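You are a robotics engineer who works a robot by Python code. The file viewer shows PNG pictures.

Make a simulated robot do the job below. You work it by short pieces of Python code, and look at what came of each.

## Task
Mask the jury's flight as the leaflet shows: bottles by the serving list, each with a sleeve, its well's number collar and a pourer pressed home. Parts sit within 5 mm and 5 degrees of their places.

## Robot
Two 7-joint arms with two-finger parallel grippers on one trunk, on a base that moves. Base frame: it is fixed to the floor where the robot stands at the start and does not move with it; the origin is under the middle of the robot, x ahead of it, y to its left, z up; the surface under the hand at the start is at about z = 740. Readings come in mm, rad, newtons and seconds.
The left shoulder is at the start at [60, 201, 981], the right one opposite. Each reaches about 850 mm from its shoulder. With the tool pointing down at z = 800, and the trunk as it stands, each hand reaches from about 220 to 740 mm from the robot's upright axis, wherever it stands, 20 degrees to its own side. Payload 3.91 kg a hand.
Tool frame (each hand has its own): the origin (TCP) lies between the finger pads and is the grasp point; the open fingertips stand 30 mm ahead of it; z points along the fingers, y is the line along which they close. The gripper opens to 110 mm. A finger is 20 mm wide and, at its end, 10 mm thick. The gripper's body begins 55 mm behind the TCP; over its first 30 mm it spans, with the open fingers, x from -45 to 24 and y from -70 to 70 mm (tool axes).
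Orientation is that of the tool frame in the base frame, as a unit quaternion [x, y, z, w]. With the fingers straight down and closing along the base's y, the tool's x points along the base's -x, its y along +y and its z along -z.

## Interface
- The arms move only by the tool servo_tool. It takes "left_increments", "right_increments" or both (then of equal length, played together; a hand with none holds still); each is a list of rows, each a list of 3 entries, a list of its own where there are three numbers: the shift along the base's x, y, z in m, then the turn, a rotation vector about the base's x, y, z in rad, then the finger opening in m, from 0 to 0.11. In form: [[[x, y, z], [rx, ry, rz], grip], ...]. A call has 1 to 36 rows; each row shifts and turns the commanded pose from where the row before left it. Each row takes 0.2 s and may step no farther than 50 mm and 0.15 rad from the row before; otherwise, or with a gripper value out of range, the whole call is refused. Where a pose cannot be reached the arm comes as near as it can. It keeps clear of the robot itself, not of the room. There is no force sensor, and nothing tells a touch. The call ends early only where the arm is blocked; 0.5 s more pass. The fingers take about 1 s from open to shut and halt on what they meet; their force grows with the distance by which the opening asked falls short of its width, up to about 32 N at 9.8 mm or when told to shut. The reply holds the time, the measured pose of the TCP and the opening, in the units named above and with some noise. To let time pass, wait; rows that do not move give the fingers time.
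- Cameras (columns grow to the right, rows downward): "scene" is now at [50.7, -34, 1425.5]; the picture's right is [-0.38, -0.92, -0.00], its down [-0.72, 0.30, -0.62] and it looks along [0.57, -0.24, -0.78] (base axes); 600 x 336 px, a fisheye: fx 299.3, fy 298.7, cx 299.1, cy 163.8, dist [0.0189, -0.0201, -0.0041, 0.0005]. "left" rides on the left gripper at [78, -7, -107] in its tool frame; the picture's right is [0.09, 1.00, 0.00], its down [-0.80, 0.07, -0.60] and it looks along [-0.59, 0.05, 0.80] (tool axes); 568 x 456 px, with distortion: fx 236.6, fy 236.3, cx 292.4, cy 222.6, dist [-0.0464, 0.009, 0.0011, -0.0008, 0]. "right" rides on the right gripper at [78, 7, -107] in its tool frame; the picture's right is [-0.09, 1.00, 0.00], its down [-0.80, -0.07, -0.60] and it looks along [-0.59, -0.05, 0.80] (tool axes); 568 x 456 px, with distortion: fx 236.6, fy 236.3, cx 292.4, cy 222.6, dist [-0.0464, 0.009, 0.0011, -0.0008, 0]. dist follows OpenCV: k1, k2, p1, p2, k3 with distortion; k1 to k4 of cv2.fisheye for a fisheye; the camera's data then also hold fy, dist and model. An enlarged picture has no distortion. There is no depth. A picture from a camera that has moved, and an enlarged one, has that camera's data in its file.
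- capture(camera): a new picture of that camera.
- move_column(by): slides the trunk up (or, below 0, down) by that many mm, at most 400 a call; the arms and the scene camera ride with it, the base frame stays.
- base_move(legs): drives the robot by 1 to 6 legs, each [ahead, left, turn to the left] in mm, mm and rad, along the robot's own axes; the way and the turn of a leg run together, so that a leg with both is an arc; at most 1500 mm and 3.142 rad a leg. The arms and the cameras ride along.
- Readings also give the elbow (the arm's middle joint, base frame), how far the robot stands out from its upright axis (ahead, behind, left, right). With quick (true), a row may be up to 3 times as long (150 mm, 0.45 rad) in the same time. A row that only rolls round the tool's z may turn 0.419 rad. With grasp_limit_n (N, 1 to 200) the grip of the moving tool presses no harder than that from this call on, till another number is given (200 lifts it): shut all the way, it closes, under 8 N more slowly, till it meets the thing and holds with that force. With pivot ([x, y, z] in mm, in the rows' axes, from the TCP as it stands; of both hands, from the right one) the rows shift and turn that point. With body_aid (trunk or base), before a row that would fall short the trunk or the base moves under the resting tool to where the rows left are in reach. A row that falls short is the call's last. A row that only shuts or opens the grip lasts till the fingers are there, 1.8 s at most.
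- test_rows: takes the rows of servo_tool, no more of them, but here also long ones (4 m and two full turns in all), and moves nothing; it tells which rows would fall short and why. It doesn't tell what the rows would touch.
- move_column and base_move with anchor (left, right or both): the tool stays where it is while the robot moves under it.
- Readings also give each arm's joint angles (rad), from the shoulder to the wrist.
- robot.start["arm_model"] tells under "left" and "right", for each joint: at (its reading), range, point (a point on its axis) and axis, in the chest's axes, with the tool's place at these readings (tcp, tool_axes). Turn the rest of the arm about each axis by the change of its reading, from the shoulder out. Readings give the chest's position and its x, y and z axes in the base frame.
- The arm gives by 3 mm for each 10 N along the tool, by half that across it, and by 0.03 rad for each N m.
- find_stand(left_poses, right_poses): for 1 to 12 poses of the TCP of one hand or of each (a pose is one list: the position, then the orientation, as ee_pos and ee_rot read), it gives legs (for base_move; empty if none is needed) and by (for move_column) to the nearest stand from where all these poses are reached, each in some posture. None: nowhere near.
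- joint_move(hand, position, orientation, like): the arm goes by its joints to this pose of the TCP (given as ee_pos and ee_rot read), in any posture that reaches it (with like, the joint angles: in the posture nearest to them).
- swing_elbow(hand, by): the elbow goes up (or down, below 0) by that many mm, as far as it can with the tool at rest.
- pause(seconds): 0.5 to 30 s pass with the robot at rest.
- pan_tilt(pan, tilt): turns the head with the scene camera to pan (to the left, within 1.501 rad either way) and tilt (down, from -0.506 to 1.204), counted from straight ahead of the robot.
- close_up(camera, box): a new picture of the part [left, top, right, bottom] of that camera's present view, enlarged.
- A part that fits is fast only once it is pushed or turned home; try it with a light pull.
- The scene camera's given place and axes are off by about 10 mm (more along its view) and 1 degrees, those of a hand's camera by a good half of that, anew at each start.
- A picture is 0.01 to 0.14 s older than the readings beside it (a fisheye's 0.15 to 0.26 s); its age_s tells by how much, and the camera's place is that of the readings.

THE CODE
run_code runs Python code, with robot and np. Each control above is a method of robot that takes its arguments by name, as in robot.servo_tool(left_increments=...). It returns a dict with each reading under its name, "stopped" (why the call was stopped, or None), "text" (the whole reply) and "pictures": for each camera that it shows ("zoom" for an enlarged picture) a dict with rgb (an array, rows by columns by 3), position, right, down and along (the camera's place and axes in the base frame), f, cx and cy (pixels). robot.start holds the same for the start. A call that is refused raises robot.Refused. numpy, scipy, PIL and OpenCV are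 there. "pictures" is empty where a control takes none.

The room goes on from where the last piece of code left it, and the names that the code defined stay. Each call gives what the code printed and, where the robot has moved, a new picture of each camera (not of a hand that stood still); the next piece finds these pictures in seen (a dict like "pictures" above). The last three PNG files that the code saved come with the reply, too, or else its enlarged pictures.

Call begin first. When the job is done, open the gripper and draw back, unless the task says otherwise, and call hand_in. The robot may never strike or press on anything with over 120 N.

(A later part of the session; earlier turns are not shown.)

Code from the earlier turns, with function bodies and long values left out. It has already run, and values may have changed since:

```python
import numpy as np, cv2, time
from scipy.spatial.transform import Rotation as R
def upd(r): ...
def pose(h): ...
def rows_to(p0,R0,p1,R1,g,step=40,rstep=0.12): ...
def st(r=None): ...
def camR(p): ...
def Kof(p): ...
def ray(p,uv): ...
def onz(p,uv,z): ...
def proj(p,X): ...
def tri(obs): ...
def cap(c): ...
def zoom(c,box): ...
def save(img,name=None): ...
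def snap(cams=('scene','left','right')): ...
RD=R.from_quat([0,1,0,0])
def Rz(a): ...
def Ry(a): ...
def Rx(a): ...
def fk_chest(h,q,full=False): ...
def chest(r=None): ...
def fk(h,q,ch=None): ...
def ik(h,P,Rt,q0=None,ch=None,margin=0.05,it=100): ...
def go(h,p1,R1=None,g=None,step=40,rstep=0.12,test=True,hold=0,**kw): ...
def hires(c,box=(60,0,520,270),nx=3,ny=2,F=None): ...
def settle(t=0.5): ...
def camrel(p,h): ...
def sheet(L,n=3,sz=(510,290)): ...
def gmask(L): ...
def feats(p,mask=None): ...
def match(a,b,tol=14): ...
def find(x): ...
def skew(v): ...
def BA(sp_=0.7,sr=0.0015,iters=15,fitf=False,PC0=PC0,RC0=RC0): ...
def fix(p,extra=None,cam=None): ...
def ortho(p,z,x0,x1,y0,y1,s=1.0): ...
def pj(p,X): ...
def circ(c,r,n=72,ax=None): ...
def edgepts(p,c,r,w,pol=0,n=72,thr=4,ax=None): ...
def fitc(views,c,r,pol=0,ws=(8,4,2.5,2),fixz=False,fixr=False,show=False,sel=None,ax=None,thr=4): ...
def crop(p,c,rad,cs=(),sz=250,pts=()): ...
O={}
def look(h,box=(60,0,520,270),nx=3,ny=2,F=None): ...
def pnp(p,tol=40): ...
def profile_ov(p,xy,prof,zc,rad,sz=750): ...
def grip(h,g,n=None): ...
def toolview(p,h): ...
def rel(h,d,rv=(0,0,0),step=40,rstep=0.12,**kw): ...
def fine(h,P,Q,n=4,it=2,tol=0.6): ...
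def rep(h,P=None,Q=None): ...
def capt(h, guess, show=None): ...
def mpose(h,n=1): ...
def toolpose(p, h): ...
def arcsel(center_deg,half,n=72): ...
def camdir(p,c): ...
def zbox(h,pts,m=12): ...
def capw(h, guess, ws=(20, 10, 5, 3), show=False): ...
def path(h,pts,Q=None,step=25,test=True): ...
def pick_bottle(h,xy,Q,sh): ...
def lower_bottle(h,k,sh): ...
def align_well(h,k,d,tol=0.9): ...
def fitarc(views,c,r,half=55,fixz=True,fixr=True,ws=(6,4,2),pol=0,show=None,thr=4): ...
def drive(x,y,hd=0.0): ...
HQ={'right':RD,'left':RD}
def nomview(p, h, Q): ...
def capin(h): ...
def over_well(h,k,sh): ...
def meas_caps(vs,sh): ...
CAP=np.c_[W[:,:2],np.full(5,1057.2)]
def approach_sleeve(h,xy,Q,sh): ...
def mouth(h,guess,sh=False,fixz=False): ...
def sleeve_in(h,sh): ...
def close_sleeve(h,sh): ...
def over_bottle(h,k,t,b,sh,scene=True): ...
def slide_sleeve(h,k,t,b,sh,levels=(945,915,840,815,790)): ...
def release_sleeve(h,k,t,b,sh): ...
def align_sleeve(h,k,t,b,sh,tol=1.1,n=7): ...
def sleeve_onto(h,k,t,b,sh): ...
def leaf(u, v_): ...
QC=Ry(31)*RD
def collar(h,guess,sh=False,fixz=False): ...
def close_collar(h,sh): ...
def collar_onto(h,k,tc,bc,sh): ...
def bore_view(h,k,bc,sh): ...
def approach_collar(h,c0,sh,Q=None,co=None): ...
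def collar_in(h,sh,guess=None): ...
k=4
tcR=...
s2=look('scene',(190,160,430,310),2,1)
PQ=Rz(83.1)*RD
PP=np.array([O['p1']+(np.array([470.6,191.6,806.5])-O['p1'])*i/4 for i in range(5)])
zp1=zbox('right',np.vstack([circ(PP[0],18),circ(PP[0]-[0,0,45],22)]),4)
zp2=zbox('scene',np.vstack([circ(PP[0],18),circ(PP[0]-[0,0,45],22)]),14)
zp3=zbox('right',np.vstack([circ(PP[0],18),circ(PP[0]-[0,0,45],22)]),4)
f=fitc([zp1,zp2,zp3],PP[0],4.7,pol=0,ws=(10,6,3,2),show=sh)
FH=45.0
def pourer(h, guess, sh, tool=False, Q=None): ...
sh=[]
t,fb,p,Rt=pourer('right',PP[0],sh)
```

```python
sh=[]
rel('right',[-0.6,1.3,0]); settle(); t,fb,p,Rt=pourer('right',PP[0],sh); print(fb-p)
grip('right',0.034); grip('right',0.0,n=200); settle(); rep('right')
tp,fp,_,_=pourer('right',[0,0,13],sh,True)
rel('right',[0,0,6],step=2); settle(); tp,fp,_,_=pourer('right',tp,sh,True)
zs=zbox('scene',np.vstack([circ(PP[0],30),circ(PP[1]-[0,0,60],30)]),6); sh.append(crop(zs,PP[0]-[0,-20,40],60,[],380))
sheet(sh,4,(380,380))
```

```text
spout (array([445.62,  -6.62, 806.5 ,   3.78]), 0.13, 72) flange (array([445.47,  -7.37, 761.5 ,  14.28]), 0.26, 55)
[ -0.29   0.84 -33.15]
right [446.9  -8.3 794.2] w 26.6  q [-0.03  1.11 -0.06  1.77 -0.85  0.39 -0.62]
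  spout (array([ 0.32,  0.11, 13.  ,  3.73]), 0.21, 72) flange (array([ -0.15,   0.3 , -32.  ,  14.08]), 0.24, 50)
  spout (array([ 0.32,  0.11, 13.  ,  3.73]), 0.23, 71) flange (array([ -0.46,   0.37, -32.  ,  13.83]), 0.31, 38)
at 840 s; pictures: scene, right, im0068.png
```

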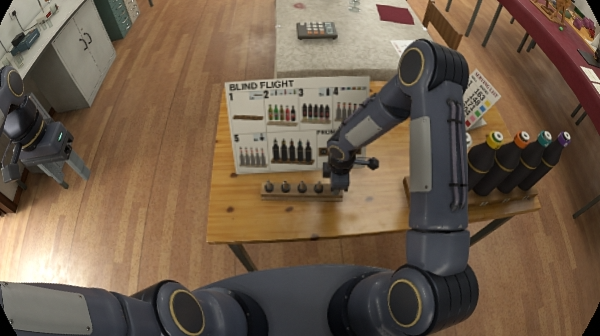

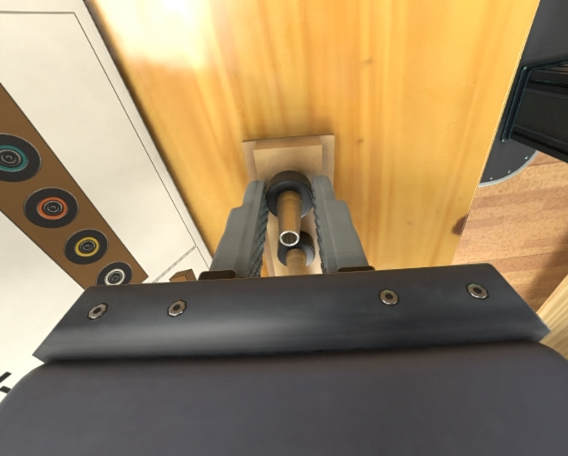

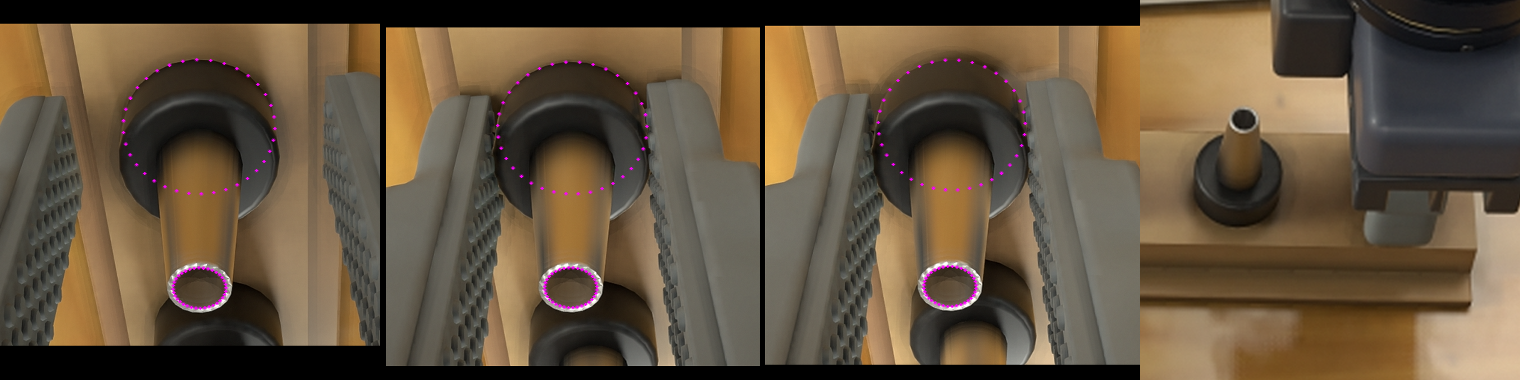

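```python
rel('right',[0,0,20],step=4); p,_=pose('right')
path('right',[([p[0],p[1],900],PQ),([400,-20,1150],RD)],step=25); settle()
QO=Rx(-55)*Rz(-90)*RD
grip('left',0.11)
path('left',[([400,330,1180],Rx(-30)*Rz(-70)*RD),([400,150,1120],QO)],step=25); settle(); st()
sh=[]; tp,fp,_,_=pourer('right',tp,sh,True)
p,Qr=pose('right'); cen=p+[0,0,-25]
zl=zbox('left',[cen+[25,0,-35],cen+[-25,0,-35],cen+[25,0,25],cen+[-25,0,25]],2)
pts=[p+[0,0,-dz] for dz in (32,42,47,52)]
save(np.hstack([crop(zl,cen+[0,0,-5],35,[],600)[::-1,::-1],crop(zl,cen+[0,0,-5],35,[(p+fp,14)],600,pts)[::-1,::-1]]))
```

```text
left [401.1, 150.6, 1116.8] z [ 0.   -0.82 -0.57] y [1. 0. 0.] w 109.5 q [0.08, 0.428, 0.302, 1.99, 0.73, 0.761, -1.934] el [194.2, 458.1, 1426.4]
right [397.3, -18.5, 1152.8] z [-0. -0. -1.] y [ 0.  1. -0.] w 26.6 q [-0.36, 0.225, -0.045, 1.806, -0.342, 1.243, 0.461] el [135.1, -146.4, 1459.5]
base [-3.1, 139.4, 0.009] chest [0.6, 140.5, 1139.9] t 853.2 stopped None
  spout (array([ 0.33,  0.11, 13.  ,  3.74]), 0.23, 59) flange (array([ -0.21,   0.31, -32.  ,  14.01]), 0.26, 56)
at 853 s; pictures: scene, right, left, im0069.png
```

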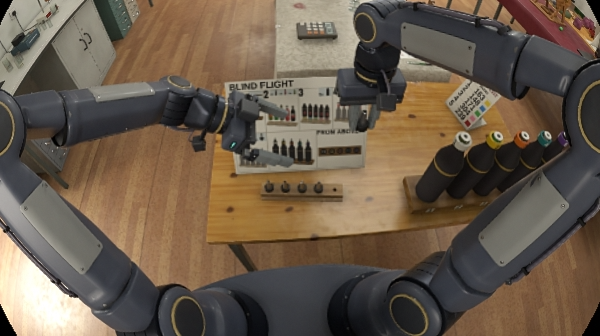

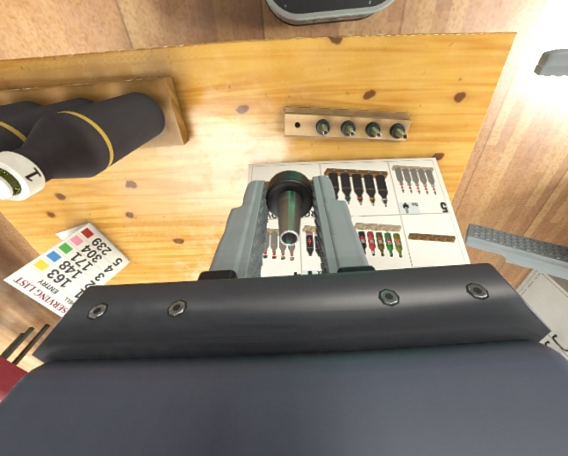

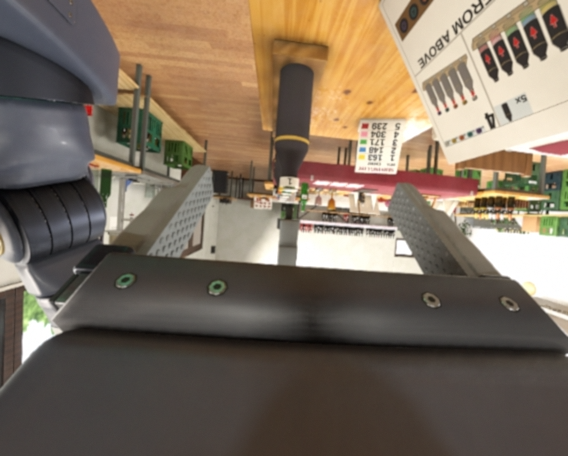

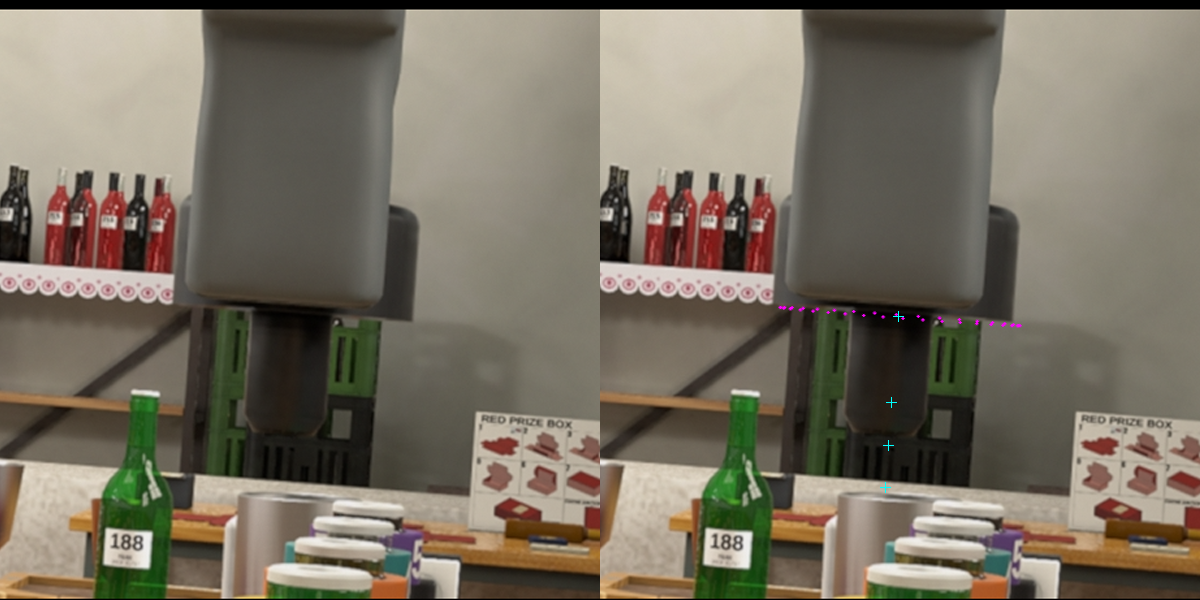

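```python
drive(0,-165); upd(robot.pan_tilt(pan=-0.25,tilt=0.85))
k=0; CAP[0][:2]=[401,-299.6]
path('left',[([CAP[k][0],CAP[k][1]+135,1075],QO)],step=15)
path('right',[([*(CAP[k][:2]-fp[:2]),1135],RD)],step=15); settle(); st()
def cap_view(h,k,fp,sh,hole=True):
    p0,_=pose(h); fb0=p0+fp
    z=zbox(h,np.vstack([circ(CAP[k]-[0,0,9],24),circ(fb0,15)]),2); p,Rt=toolpose(z,h); Rn=Rt@HQ[h].inv().as_matrix(); fb=p+Rn@fp; tip=fb+Rn@[0,0,-14]
    s=z['f']/np.linalg.norm(z['position']-CAP[k])
    f=fitarc([z],CAP[k],4.9,100,pol=1,ws=(2.5*s,1.2*s,4,2)) if hole else None
    sh.append(crop(z,CAP[k],28,[(f[0][:3],4.9)] if hole else [],380))
    if hole: print('tip z %.1f'%tip[2],'hole-CAP',f[0][:2]-CAP[k][:2],f[1:],'=> move',f[0][:2]-tip[:2],'tilt',1000*R.from_matrix(Rn).as_rotvec())
    return z,(f[0][:3] if hole else None),tip,R.from_matrix(Rn).as_rotvec()
def side(k,sh,sz=380,rad=32,dz=8):
    c_=CAP[k]+[0,0,dz]; z=zbox('left',[c_+[30,0,-30],c_+[-30,0,-30],c_+[30,0,30],c_+[-30,0,30]],0)
    im=crop(z,c_,rad,[],sz); M=cv2.getRotationMatrix2D((sz/2,sz/2),180+np.degrees(np.arctan2(*(pj(z,c_+[10,0,0])[0]-pj(z,c_)[0])[::-1])),1)
    sh.append(cv2.warpAffine(im,M,(sz,sz),flags=cv2.INTER_CUBIC)); return z
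sh=[]; z,hc,tip,rv=cap_view('right',k,fp,sh); side(k,sh); sheet(sh,4,(380,380))
```

```text
base [-2.4, -165.9, -0.003] [2.0, -168.2, 1139.6] None []
left [399.9, -163.3, 1074.7] z [ 0.   -0.82 -0.57] y [1. 0. 0.] w 109.5 q [0.127, 0.532, 0.326, 2.032, 0.78, 0.653, -2.065] el [230.6, 157.0, 1405.8]
right [400.5, -301.1, 1135.1] z [-0. -0. -1.] y [ 0.  1. -0.] w 26.6 q [-0.393, 0.284, -0.028, 1.826, -0.349, 1.182, 0.525] el [147.4, -444.7, 1459.3]
base [-2.4, -165.8, -0.003] chest [2.1, -167.7, 1139.6] t 859.5 stopped None
tip z 1088.2 hole-CAP [0.17 0.67] (0.22, 80) => move [0.06 1.12] tilt [-2.55 -2.48 -2.06]
at 859 s; pictures: scene, right, left, im0070.png
```

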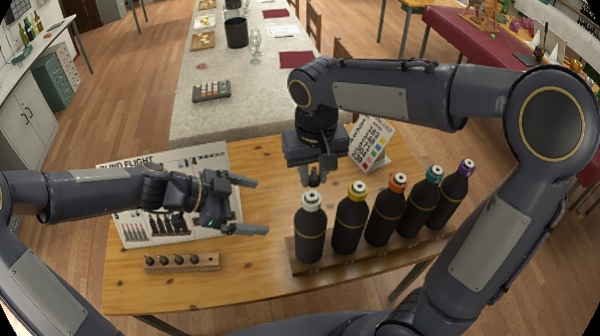

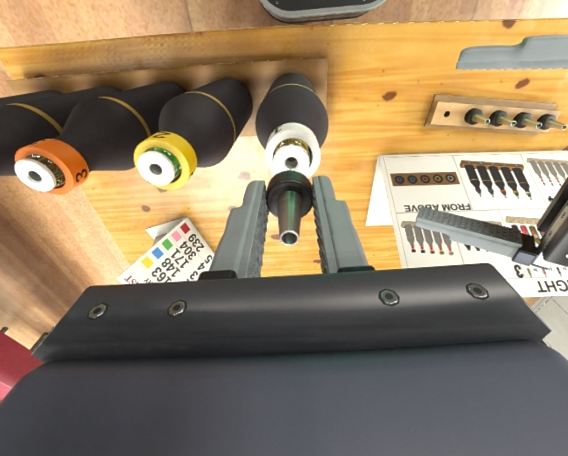

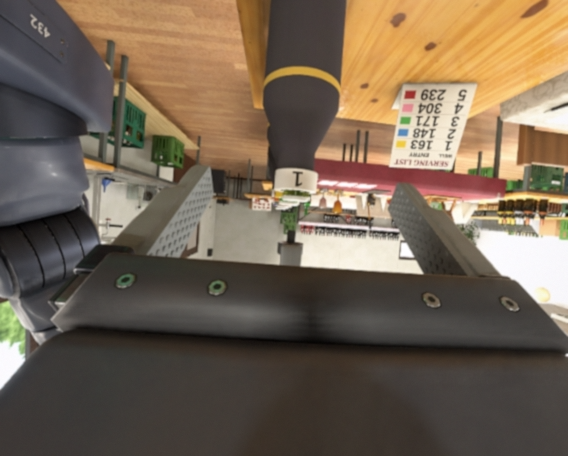

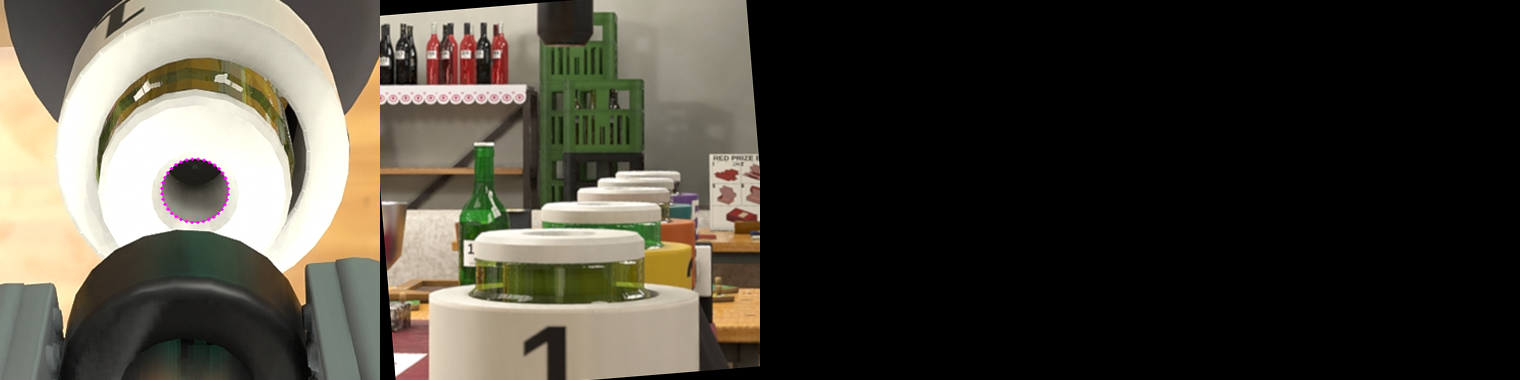

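```python
for zz_ in (1053.5,1054.5,1055.5):
    print(zz_,fitarc([z],[*hc[:2],zz_],14.3,60,fixr=False,pol=-1,ws=(8,4,2)),hc)
def skirt(h,k,fp,sh,zs_=1054.5):
    p0,_=pose(h); fb0=p0+fp
    z=zbox(h,np.vstack([circ(CAP[k]-[0,0,9],24),circ(fb0,15)]),2); p,Rt=toolpose(z,h); Rn=Rt@HQ[h].inv().as_matrix(); fb=p+Rn@fp; tip=fb+Rn@[0,0,-14]
    s=z['f']/np.linalg.norm(z['position']-CAP[k])
    f=fitarc([z],[*CAP[k][:2],zs_],14.3,65,pol=-1,ws=(2.5*s,1.2*s,5,3))
    sh.append(crop(z,CAP[k],28,[(f[0][:3],14.3),(fb,14)],380))
    print('tip z %.1f'%tip[2],'skirt-CAP',f[0][:2]-CAP[k][:2],f[1:],'=> move',f[0][:2]-tip[:2],'tilt',1000*R.from_matrix(Rn).as_rotvec())
    return f[0][:2]-tip[:2],tip[2],R.from_matrix(Rn).as_rotvec()
sh=[]; skirt('right',k,fp,sh)
rel('right',[0.1,1.1,1062.5-tip[2]],-rv*0.7,step=6); settle()
d,zt,rv=skirt('right',k,fp,sh); side(k,sh,760,25); save(np.hstack([np.vstack(sh[:2]),sh[2]]))
```

```text
1053.5 (array([ 401.84, -298.97, 1053.5 ,   14.36]), 0.27, 48) [ 401.17 -298.93 1057.2 ]
1054.5 (array([ 401.44, -298.94, 1054.5 ,   14.28]), 0.28, 48) [ 401.17 -298.93 1057.2 ]
1055.5 (array([ 401.02, -298.91, 1055.5 ,   14.19]), 0.27, 48) [ 401.17 -298.93 1057.2 ]
tip z 1088.2 skirt-CAP [0.46 0.66] (0.3, 51) => move [0.34 1.12] tilt [-2.55 -2.48 -2.06]
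tip z 1065.7 skirt-CAP [-0.75 -0.39] (0.42, 50) => move [ 0.53 -0.02] tilt [-1.63 -2.52 -2.8 ]
at 861 s; pictures: scene, right, im0071.png
```

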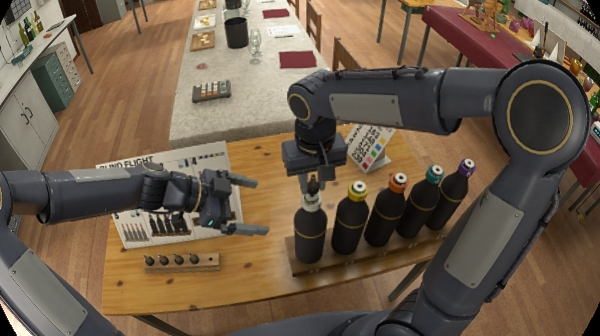

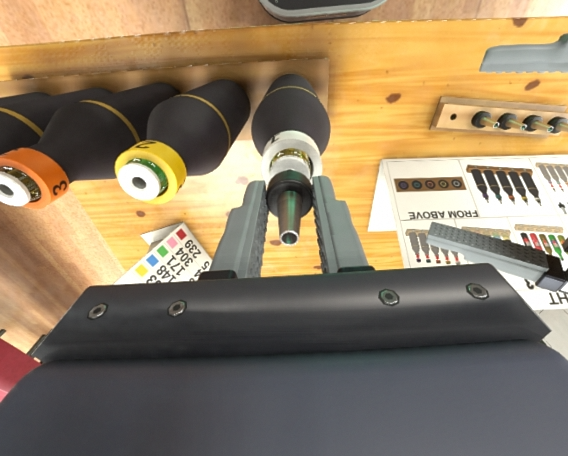

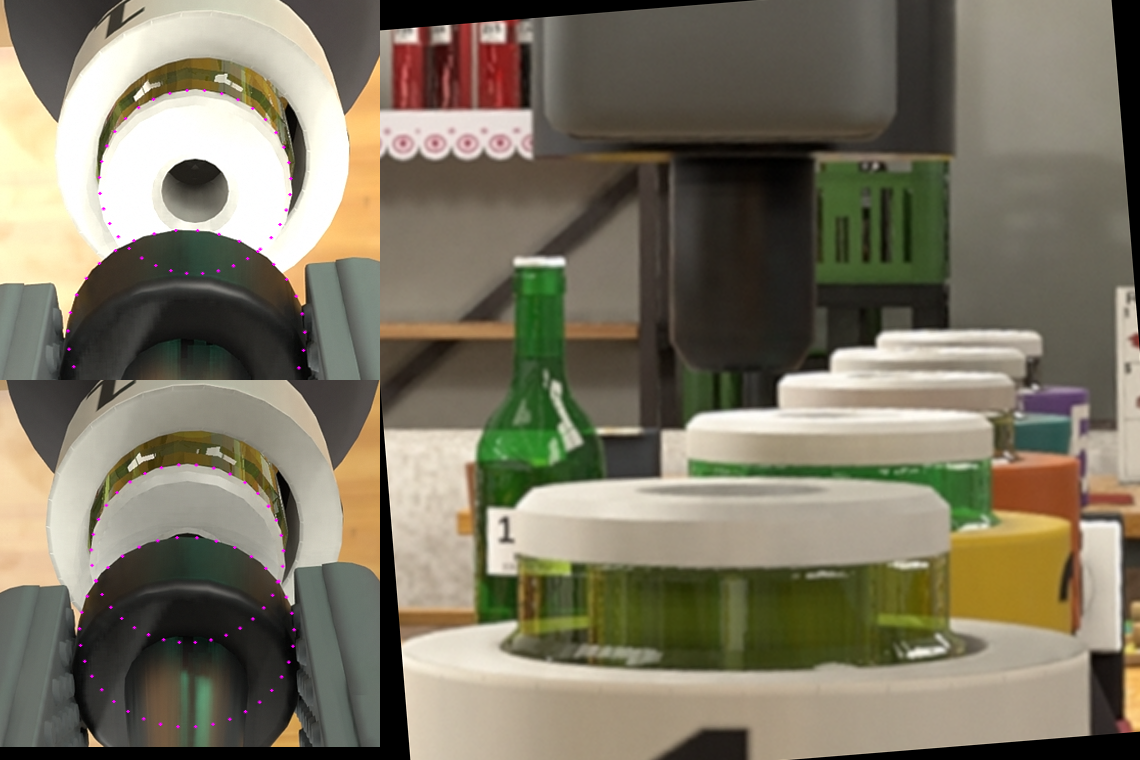

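```python
sh=[]; sd=[]
rel('right',[0.5,0,-4.5],step=2); settle(); d,zt,rv=skirt('right',k,fp,sh); side(k,sd,380,25)
if np.linalg.norm(d)>0.9:
    rel('right',[*(0.8*d),0]); settle(); d,zt,rv=skirt('right',k,fp,sh); side(k,sd,380,25)
if np.linalg.norm(d)<1.1:
    for dz in (-6,-4):
        rel('right',[0,0,dz],step=2); settle(); rep('right'); d,zt,rv=skirt('right',k,fp,sh); pourer('right',tp,[],True); side(k,sd,380,25)
while len(sh)<4: sh.append(sh[0]*0); sd.append(sd[0]*0)
sheet(sh+sd,4,(380,380))
```

```text
tip z 1060.2 skirt-CAP [ 1.48 -1.65] (0.31, 49) => move [-0.99  0.23] tilt [-2.22 -3.49 -3.  ]
tip z 1059.3 skirt-CAP [ 1.09 -0.72] (0.41, 49) => move [-0.23 -0.34] tilt [-1.65 -2.65 -5.44]
right [ 401.2 -301.1 1098.6] w 26.6  q [-0.38  0.33 -0.04  1.89 -0.37  1.06  0.54]
tip z 1053.1 skirt-CAP [-0.25 -0.52] (0.4, 49) => move [-0.09  0.08] tilt [-3.42 -4.6  -3.41]
  spout (array([ 0.33,  0.13, 13.  ,  3.74]), 0.22, 62) flange (array([ -0.13,   0.3 , -32.  ,  14.08]), 0.26, 62)
right [ 401.1 -300.7 1095.2] w 26.6  q [-0.37  0.34 -0.04  1.89 -0.37  1.06  0.54]
tip z 1051.3 skirt-CAP [ 0.12 -0.06] (0.38, 52) => move [0.27 0.37] tilt [-1.31 -2.71 -2.91]
  spout (array([ 0.32,  0.13, 13.  ,  3.73]), 0.13, 62) flange (array([ -0.14,   0.3 , -32.  ,  14.08]), 0.25, 63)
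at 866 s; pictures: scene, right, im0072.png
```

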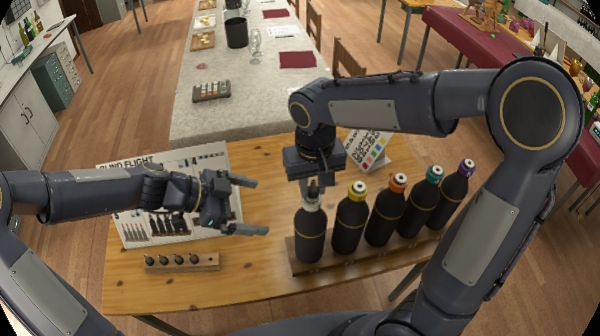

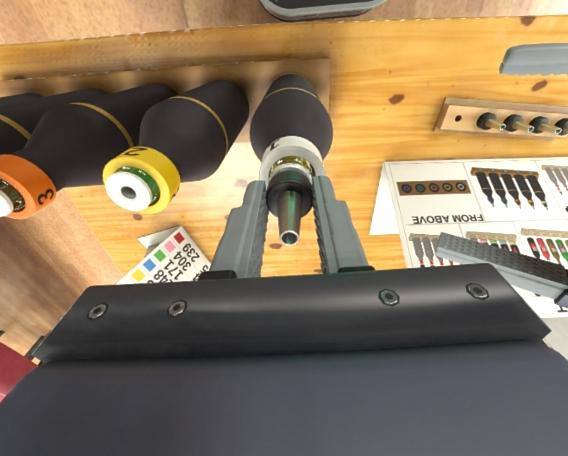

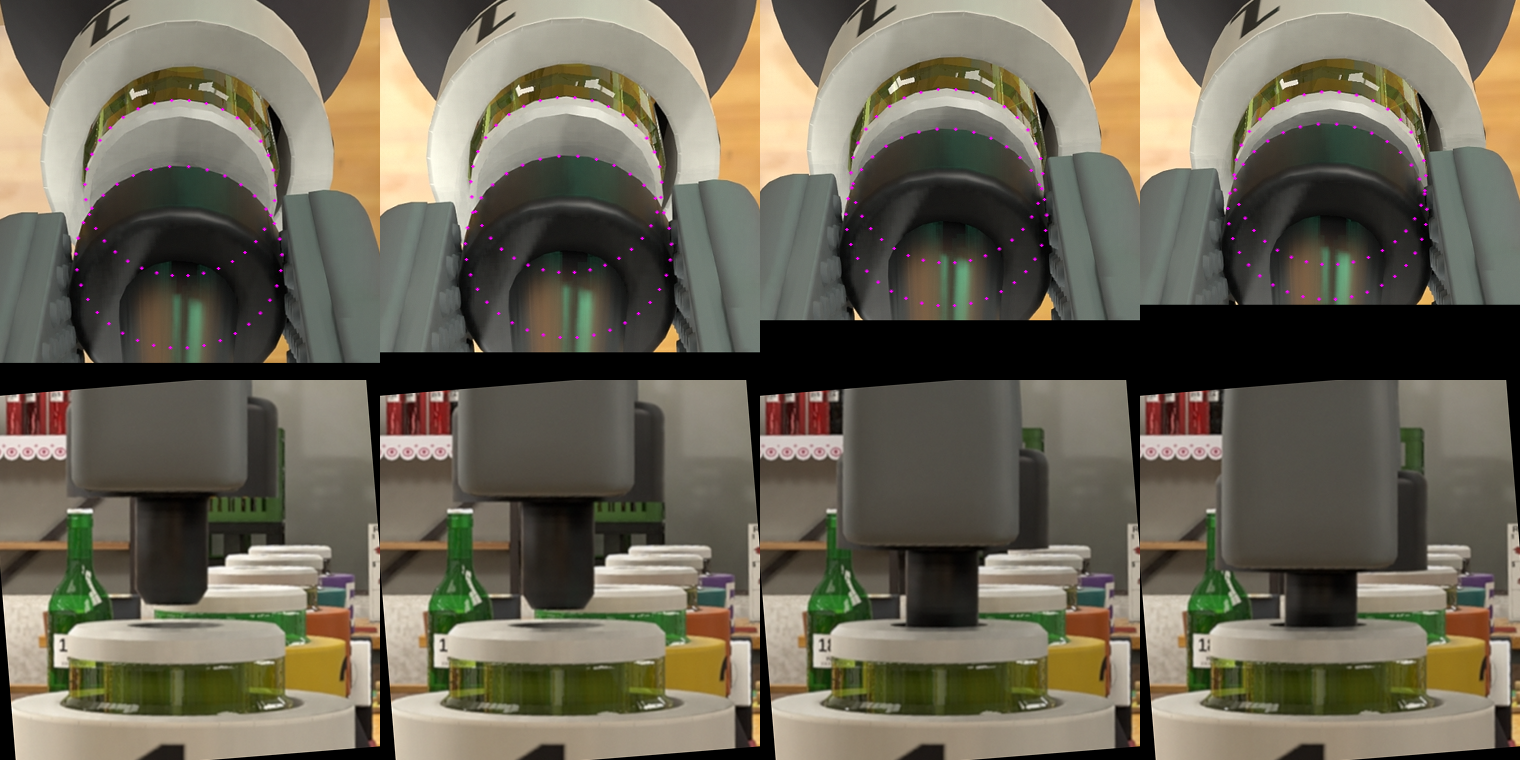

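```python
sh=[]; sd=[]
for dz in (-2.5,-2.5,-2.5,-2.5):
    rel('right',[0,0,dz],step=2.5); settle(); rep('right'); d,zt,rv=skirt('right',k,fp,sh); t2,_,_,_=pourer('right',tp,[],True); side(k,sd,380,19,2)
    if np.abs(t2-tp).max()>0.8: print('slip'); break
while len(sh)<4: sh.append(sh[0]*0); sd.append(sd[0]*0)
sheet(sh+sd,4,(380,380))
```

```text
right [ 399.7 -301.5 1092.5] w 26.6  q [-0.37  0.34 -0.04  1.9  -0.37  1.05  0.54]
tip z 1048.2 skirt-CAP [0.37 0.3 ] (0.37, 51) => move [0.03 0.43] tilt [-0.88 -3.3  -3.7 ]
  spout (array([ 0.32,  0.14, 13.  ,  3.74]), 0.21, 61) flange (array([ -1.58,   0.69, -32.  ,  13.47]), 0.33, 42)
right [ 402.2 -299.9 1090.2] w 26.6  q [-0.37  0.35 -0.04  1.9  -0.37  1.04  0.54]
tip z 1045.9 skirt-CAP [ 0.06 -0.91] (0.32, 50) => move [0.29 0.39] tilt [-0.64 -0.32 -4.99]
  spout (array([ 0.32,  0.13, 13.  ,  3.74]), 0.22, 61) flange (array([ -0.02,   0.26, -32.  ,  14.17]), 0.24, 52)
right [ 400.9 -299.1 1089.8] w 26.6  q [-0.37  0.35 -0.04  1.9  -0.37  1.04  0.54]
tip z 1043.7 skirt-CAP [-0.09 -0.89] (0.42, 51) => move [-0.31  0.1 ] tilt [-2.72 -1.25 -3.45]
  spout (array([ 0.43,  0.14, 13.  ,  3.73]), 0.21, 60) flange (array([ -0.01,   0.28, -32.  ,  14.17]), 0.25, 50)
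right [ 400.8 -298.8 1089.8] w 26.6  q [-0.37  0.35 -0.04  1.9  -0.37  1.04  0.55]
tip z 1043.7 skirt-CAP [-0.25 -0.62] (0.47, 50) => move [-0.34  0.11] tilt [-3.63 -2.36 -3.42]
  spout (array([ 0.45,  0.14, 13.  ,  3.74]), 0.16, 61) flange (array([  0.13,   0.24, -32.  ,  14.3 ]), 0.26, 51)
at 870 s; pictures: scene, right, im0073.png
```

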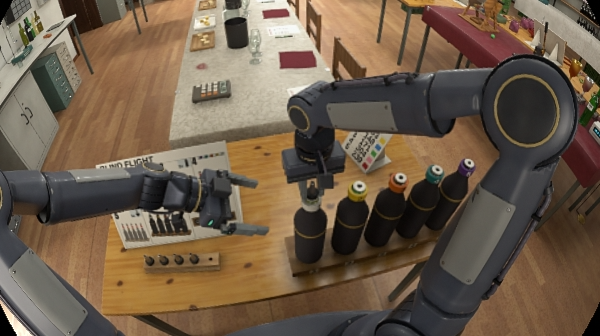

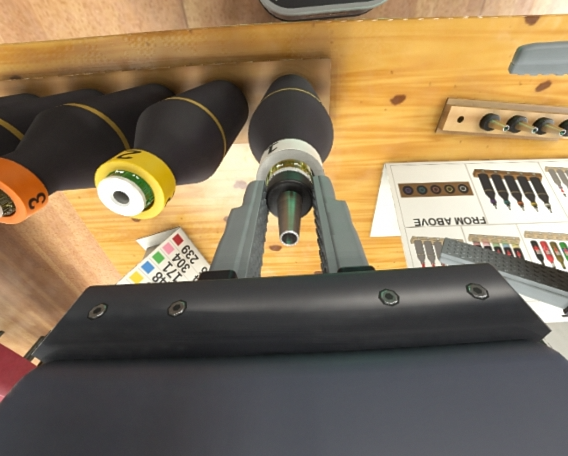

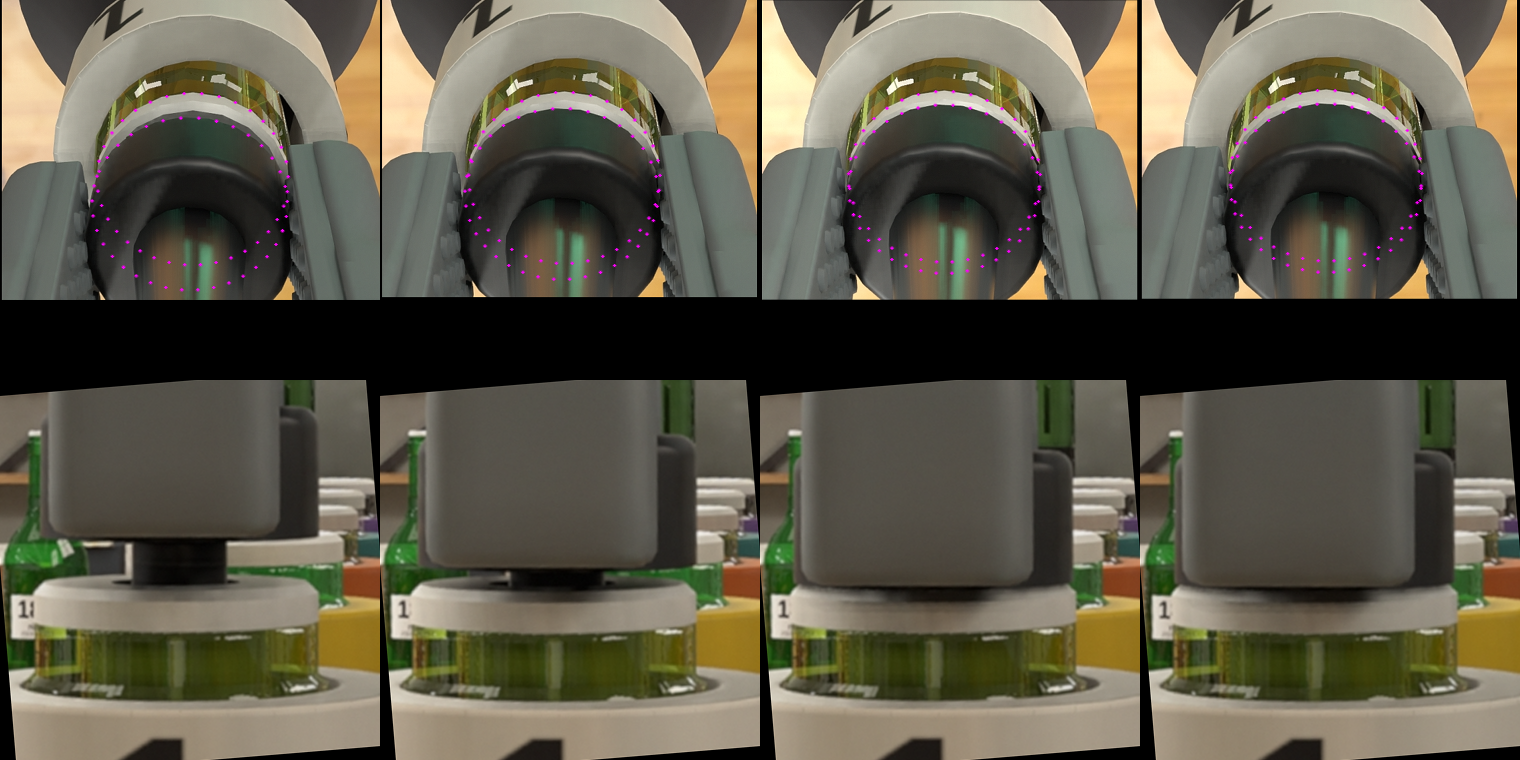

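```python
sh=[]; sd=[]
for dz in (3,1.5,1.5):
    rel('right',[0,0,dz],step=2); settle(); rep('right'); d,zt,rv=skirt('right',k,fp,sh); t2,_,_,_=pourer('right',tp,[],True); side(k,sd,380,19,2)
while len(sh)<4: sh.append(sh[0]*0); sd.append(sd[0]*0)
sheet(sh+sd,4,(380,380))
```

```text
right [ 401.  -298.7 1088.9] w 26.6  q [-0.37  0.35 -0.04  1.9  -0.38  1.03  0.55]
tip z 1044.0 skirt-CAP [0.34 0.62] (0.46, 50) => move [-0.27  0.09] tilt [-3.43 -4.31 -1.86]
  spout (array([ 0.46,  0.15, 13.  ,  3.74]), 0.17, 61) flange (array([  0.01,   0.27, -32.  ,  14.19]), 0.24, 51)
right [ 402.  -299.7 1089.9] w 26.6  q [-0.37  0.35 -0.04  1.91 -0.38  1.03  0.55]
tip z 1043.1 skirt-CAP [-1.76 -0.36] (0.48, 49) => move [-0.63  0.15] tilt [-4.3  -4.24 -4.53]
  spout (array([ 0.45,  0.15, 13.  ,  3.73]), 0.15, 61) flange (array([ -0.05,   0.29, -32.  ,  14.14]), 0.26, 49)
right [ 402.3 -299.7 1089.9] w 26.6  q [-0.37  0.35 -0.04  1.91 -0.38  1.03  0.55]
tip z 1043.1 skirt-CAP [-1.4  -0.36] (0.44, 48) => move [-0.6   0.15] tilt [-4.11 -3.11 -4.75]
  spout (array([ 0.44,  0.15, 13.  ,  3.74]), 0.08, 60) flange (array([ -0.03,   0.29, -32.  ,  14.15]), 0.24, 49)
at 873 s; pictures: scene, im0074.png
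```

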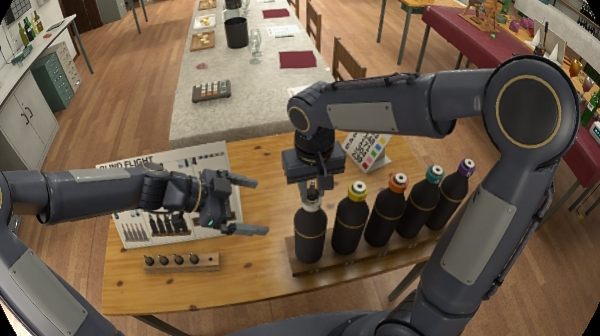

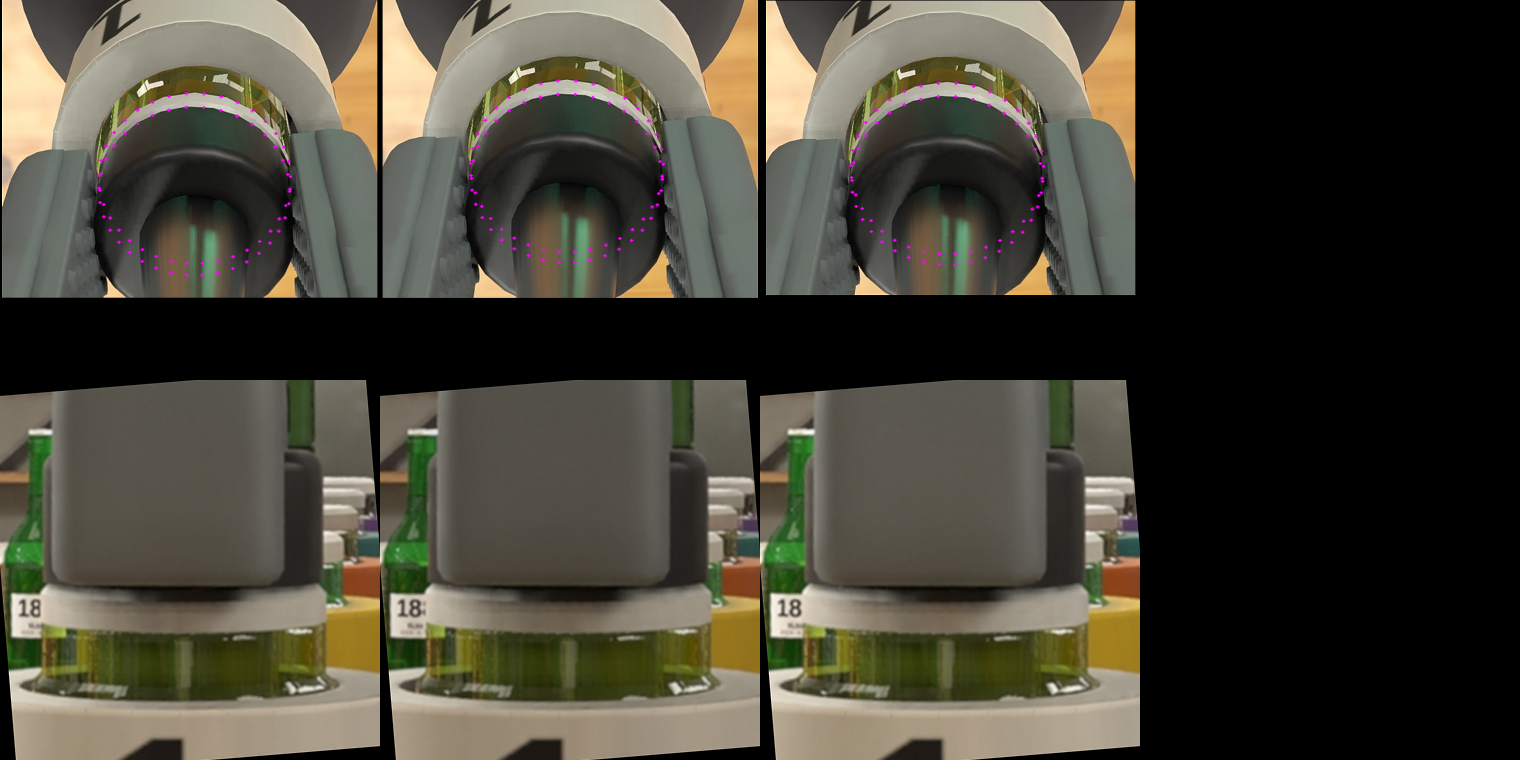

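```python
sh=[]; sd=[]
for dz in (1.5,1.5,-3,-3):
    rel('right',[0,0,dz],step=2); settle(); rep('right'); d,zt,rv=skirt('right',k,fp,sh); t2,_,_,_=pourer('right',tp,[],True); side(k,sd,380,19,2)
sheet(sh+sd,4,(380,380))
```

```text
right [ 400.6 -298.7 1088.9] w 26.6  q [-0.37  0.35 -0.04  1.9  -0.38  1.04  0.55]
tip z 1044.1 skirt-CAP [-0.69 -0.15] (0.49, 50) => move [-0.16  0.09] tilt [-3.63 -4.18 -3.66]
  spout (array([ 0.43,  0.16, 13.  ,  3.73]), 0.2, 60) flange (array([ -0.04,   0.29, -32.  ,  14.14]), 0.22, 50)
right [ 401.2 -299.3 1093. ] w 26.6  q [-0.37  0.34 -0.04  1.89 -0.37  1.05  0.55]
tip z 1048.6 skirt-CAP [ 0.43 -0.96] (0.4, 51) => move [-0.08 -0.35] tilt [-1.83 -3.08 -2.91]
  spout (array([ 0.43,  0.15, 13.  ,  3.73]), 0.05, 60) flange (array([ -1.4 ,  -0.27, -32.  ,  14.01]), 0.46, 40)
right [ 402.1 -299.9 1091.2] w 26.6  q [-0.37  0.35 -0.04  1.9  -0.37  1.04  0.55]
tip z 1045.1 skirt-CAP [ 0.02 -0.78] (0.41, 50) => move [-0.54 -0.23] tilt [-4.64 -2.07 -1.7 ]
  spout (array([ 0.43,  0.16, 13.  ,  3.73]), 0.19, 60) flange (array([ -0.37,   0.3 , -32.  ,  13.91]), 0.34, 52)
right [ 401.7 -300.4 1089. ] w 26.6  q [-0.37  0.35 -0.04  1.9  -0.37  1.03  0.54]
tip z 1044.3 skirt-CAP [-0.33 -0.45] (0.43, 50) => move [-0.1   0.06] tilt [-2.03 -2.25 -3.77]
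  spout (array([ 0.47,  0.16, 13.  ,  3.74]), 0.23, 61) flange (array([  0.12,   0.25, -32.  ,  14.29]), 0.26, 50)
at 877 s; pictures: scene, im0075.png
```

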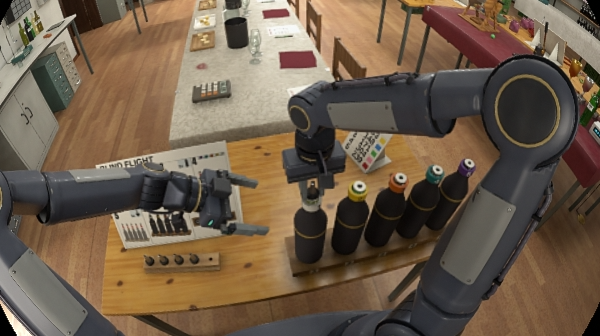

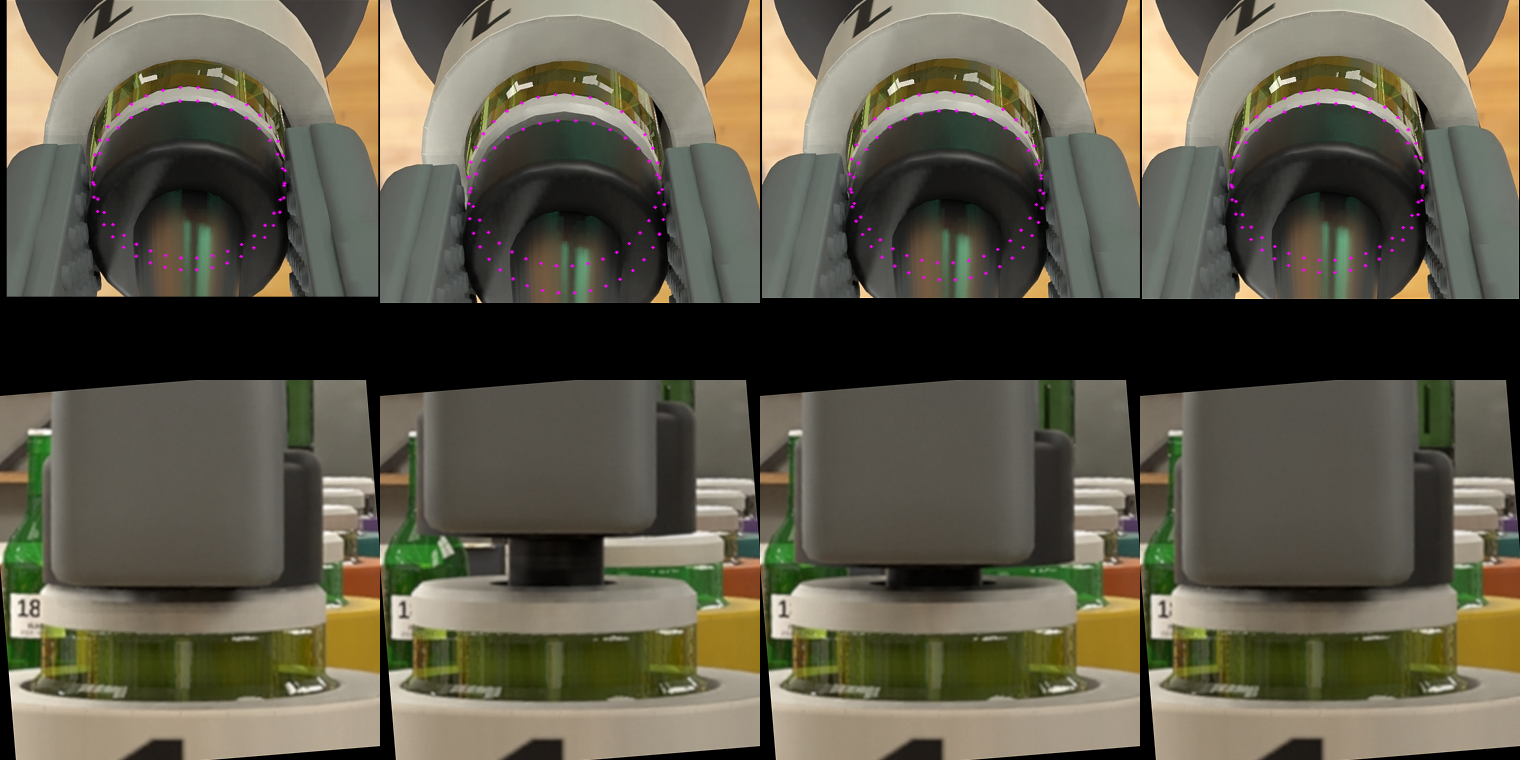

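```python
sh=[]; sd=[]
for dz in (-3,-3,7,2.3):
    rel('right',[0,0,dz],step=2); settle(); rep('right'); d,zt,rv=skirt('right',k,fp,sh); t2,_,_,_=pourer('right',tp,[],True); side(k,sd,380,19,2)
sheet(sh+sd,4,(380,380))
```

```text
right [ 401.8 -300.2 1089. ] w 26.6  q [-0.37  0.35 -0.04  1.9  -0.37  1.04  0.54]
tip z 1044.3 skirt-CAP [-0.21 -0.37] (0.44, 50) => move [-0.1   0.07] tilt [-2.75 -2.36 -3.91]
  spout (array([ 0.48,  0.16, 13.  ,  3.73]), 0.22, 60) flange (array([  0.12,   0.25, -32.  ,  14.29]), 0.24, 50)
right [ 401.7 -300.  1089. ] w 26.6  q [-0.37  0.35 -0.04  1.9  -0.37  1.03  0.54]
tip z 1044.3 skirt-CAP [-0.29 -0.17] (0.43, 50) => move [-0.09  0.03] tilt [-3.26 -3.77 -3.79]
  spout (array([ 0.51,  0.16, 13.  ,  3.73]), 0.23, 60) flange (array([  0.11,   0.23, -32.  ,  14.28]), 0.28, 53)
right [ 401.6 -299.  1089. ] w 26.6  q [-0.37  0.35 -0.04  1.9  -0.38  1.03  0.55]
tip z 1043.7 skirt-CAP [ 0.01 -0.16] (0.4, 49) => move [-0.35  0.07] tilt [-3.1  -3.51 -4.4 ]
  spout (array([ 0.52,  0.16, 13.  ,  3.73]), 0.24, 62) flange (array([  0.14,   0.24, -32.  ,  14.32]), 0.26, 51)
right [ 400.3 -300.5 1087.4] w 26.6  q [-0.37  0.35 -0.04  1.91 -0.37  1.03  0.55]
tip z 1043.7 skirt-CAP [-0.37 -0.5 ] (0.42, 50) => move [-0.37  0.09] tilt [-2.19 -3.77 -4.51]
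  spout (array([ 0.5 ,  0.17, 13.  ,  3.73]), 0.22, 61) flange (array([  0.15,   0.24, -32.  ,  14.32]), 0.26, 51)
at 882 s; pictures: scene, im0076.png
```

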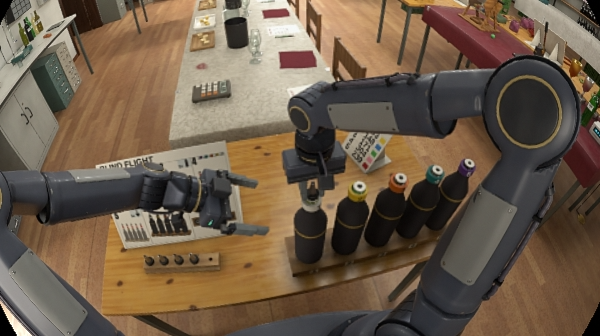

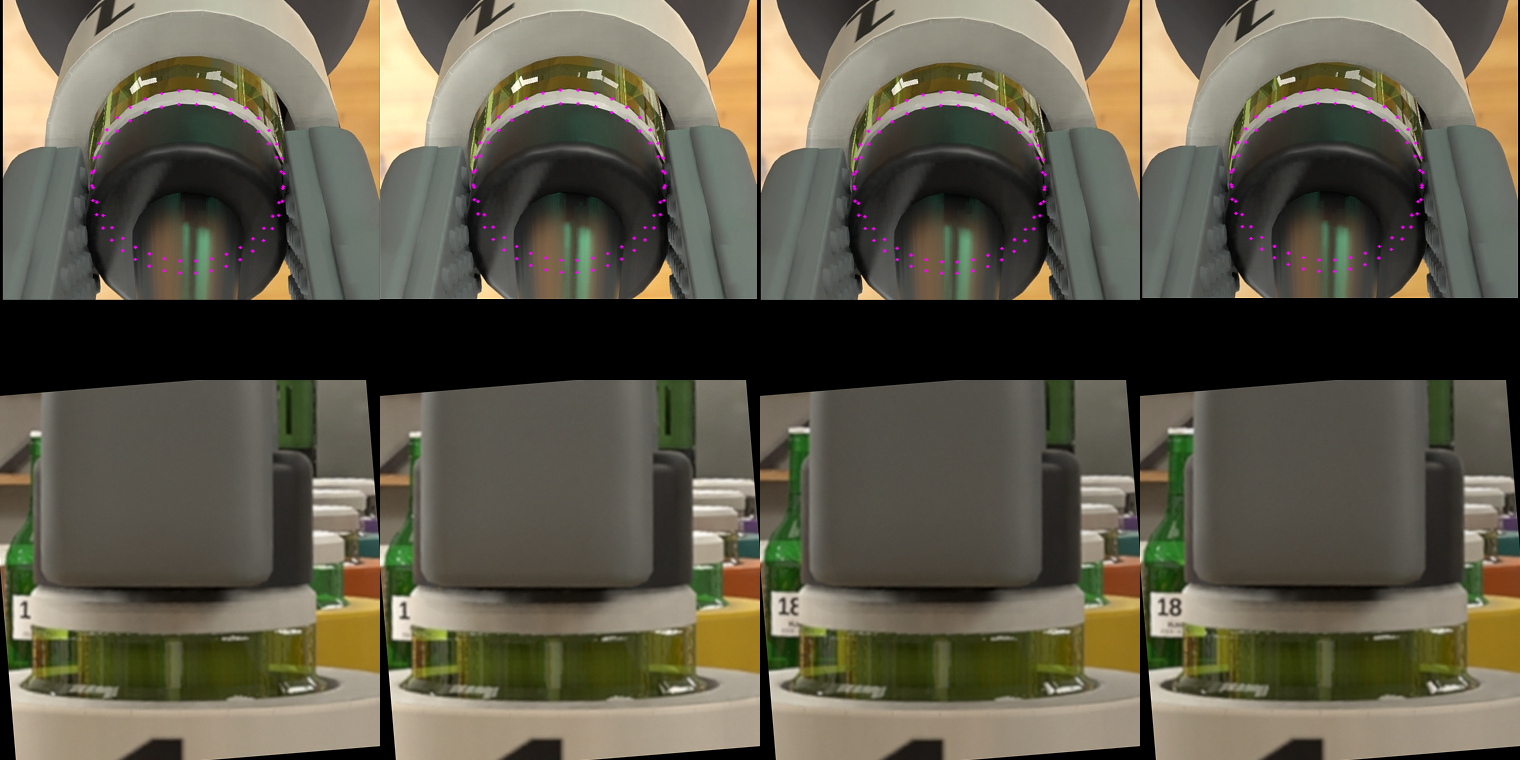

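```python
sd=[]
rel('right',[0,0,-3.5],step=2); settle(); grip('right',0.034); grip('right',0.045); settle(); side(k,sd,500,30,15)
rel('right',[0,0,70],step=14); settle(); side(k,sd,500,40,15); side(k,sd,500,19,2); sheet(sd,3,(500,500))
```

```text
at 888 s; pictures: scene, right, im0077.png
```

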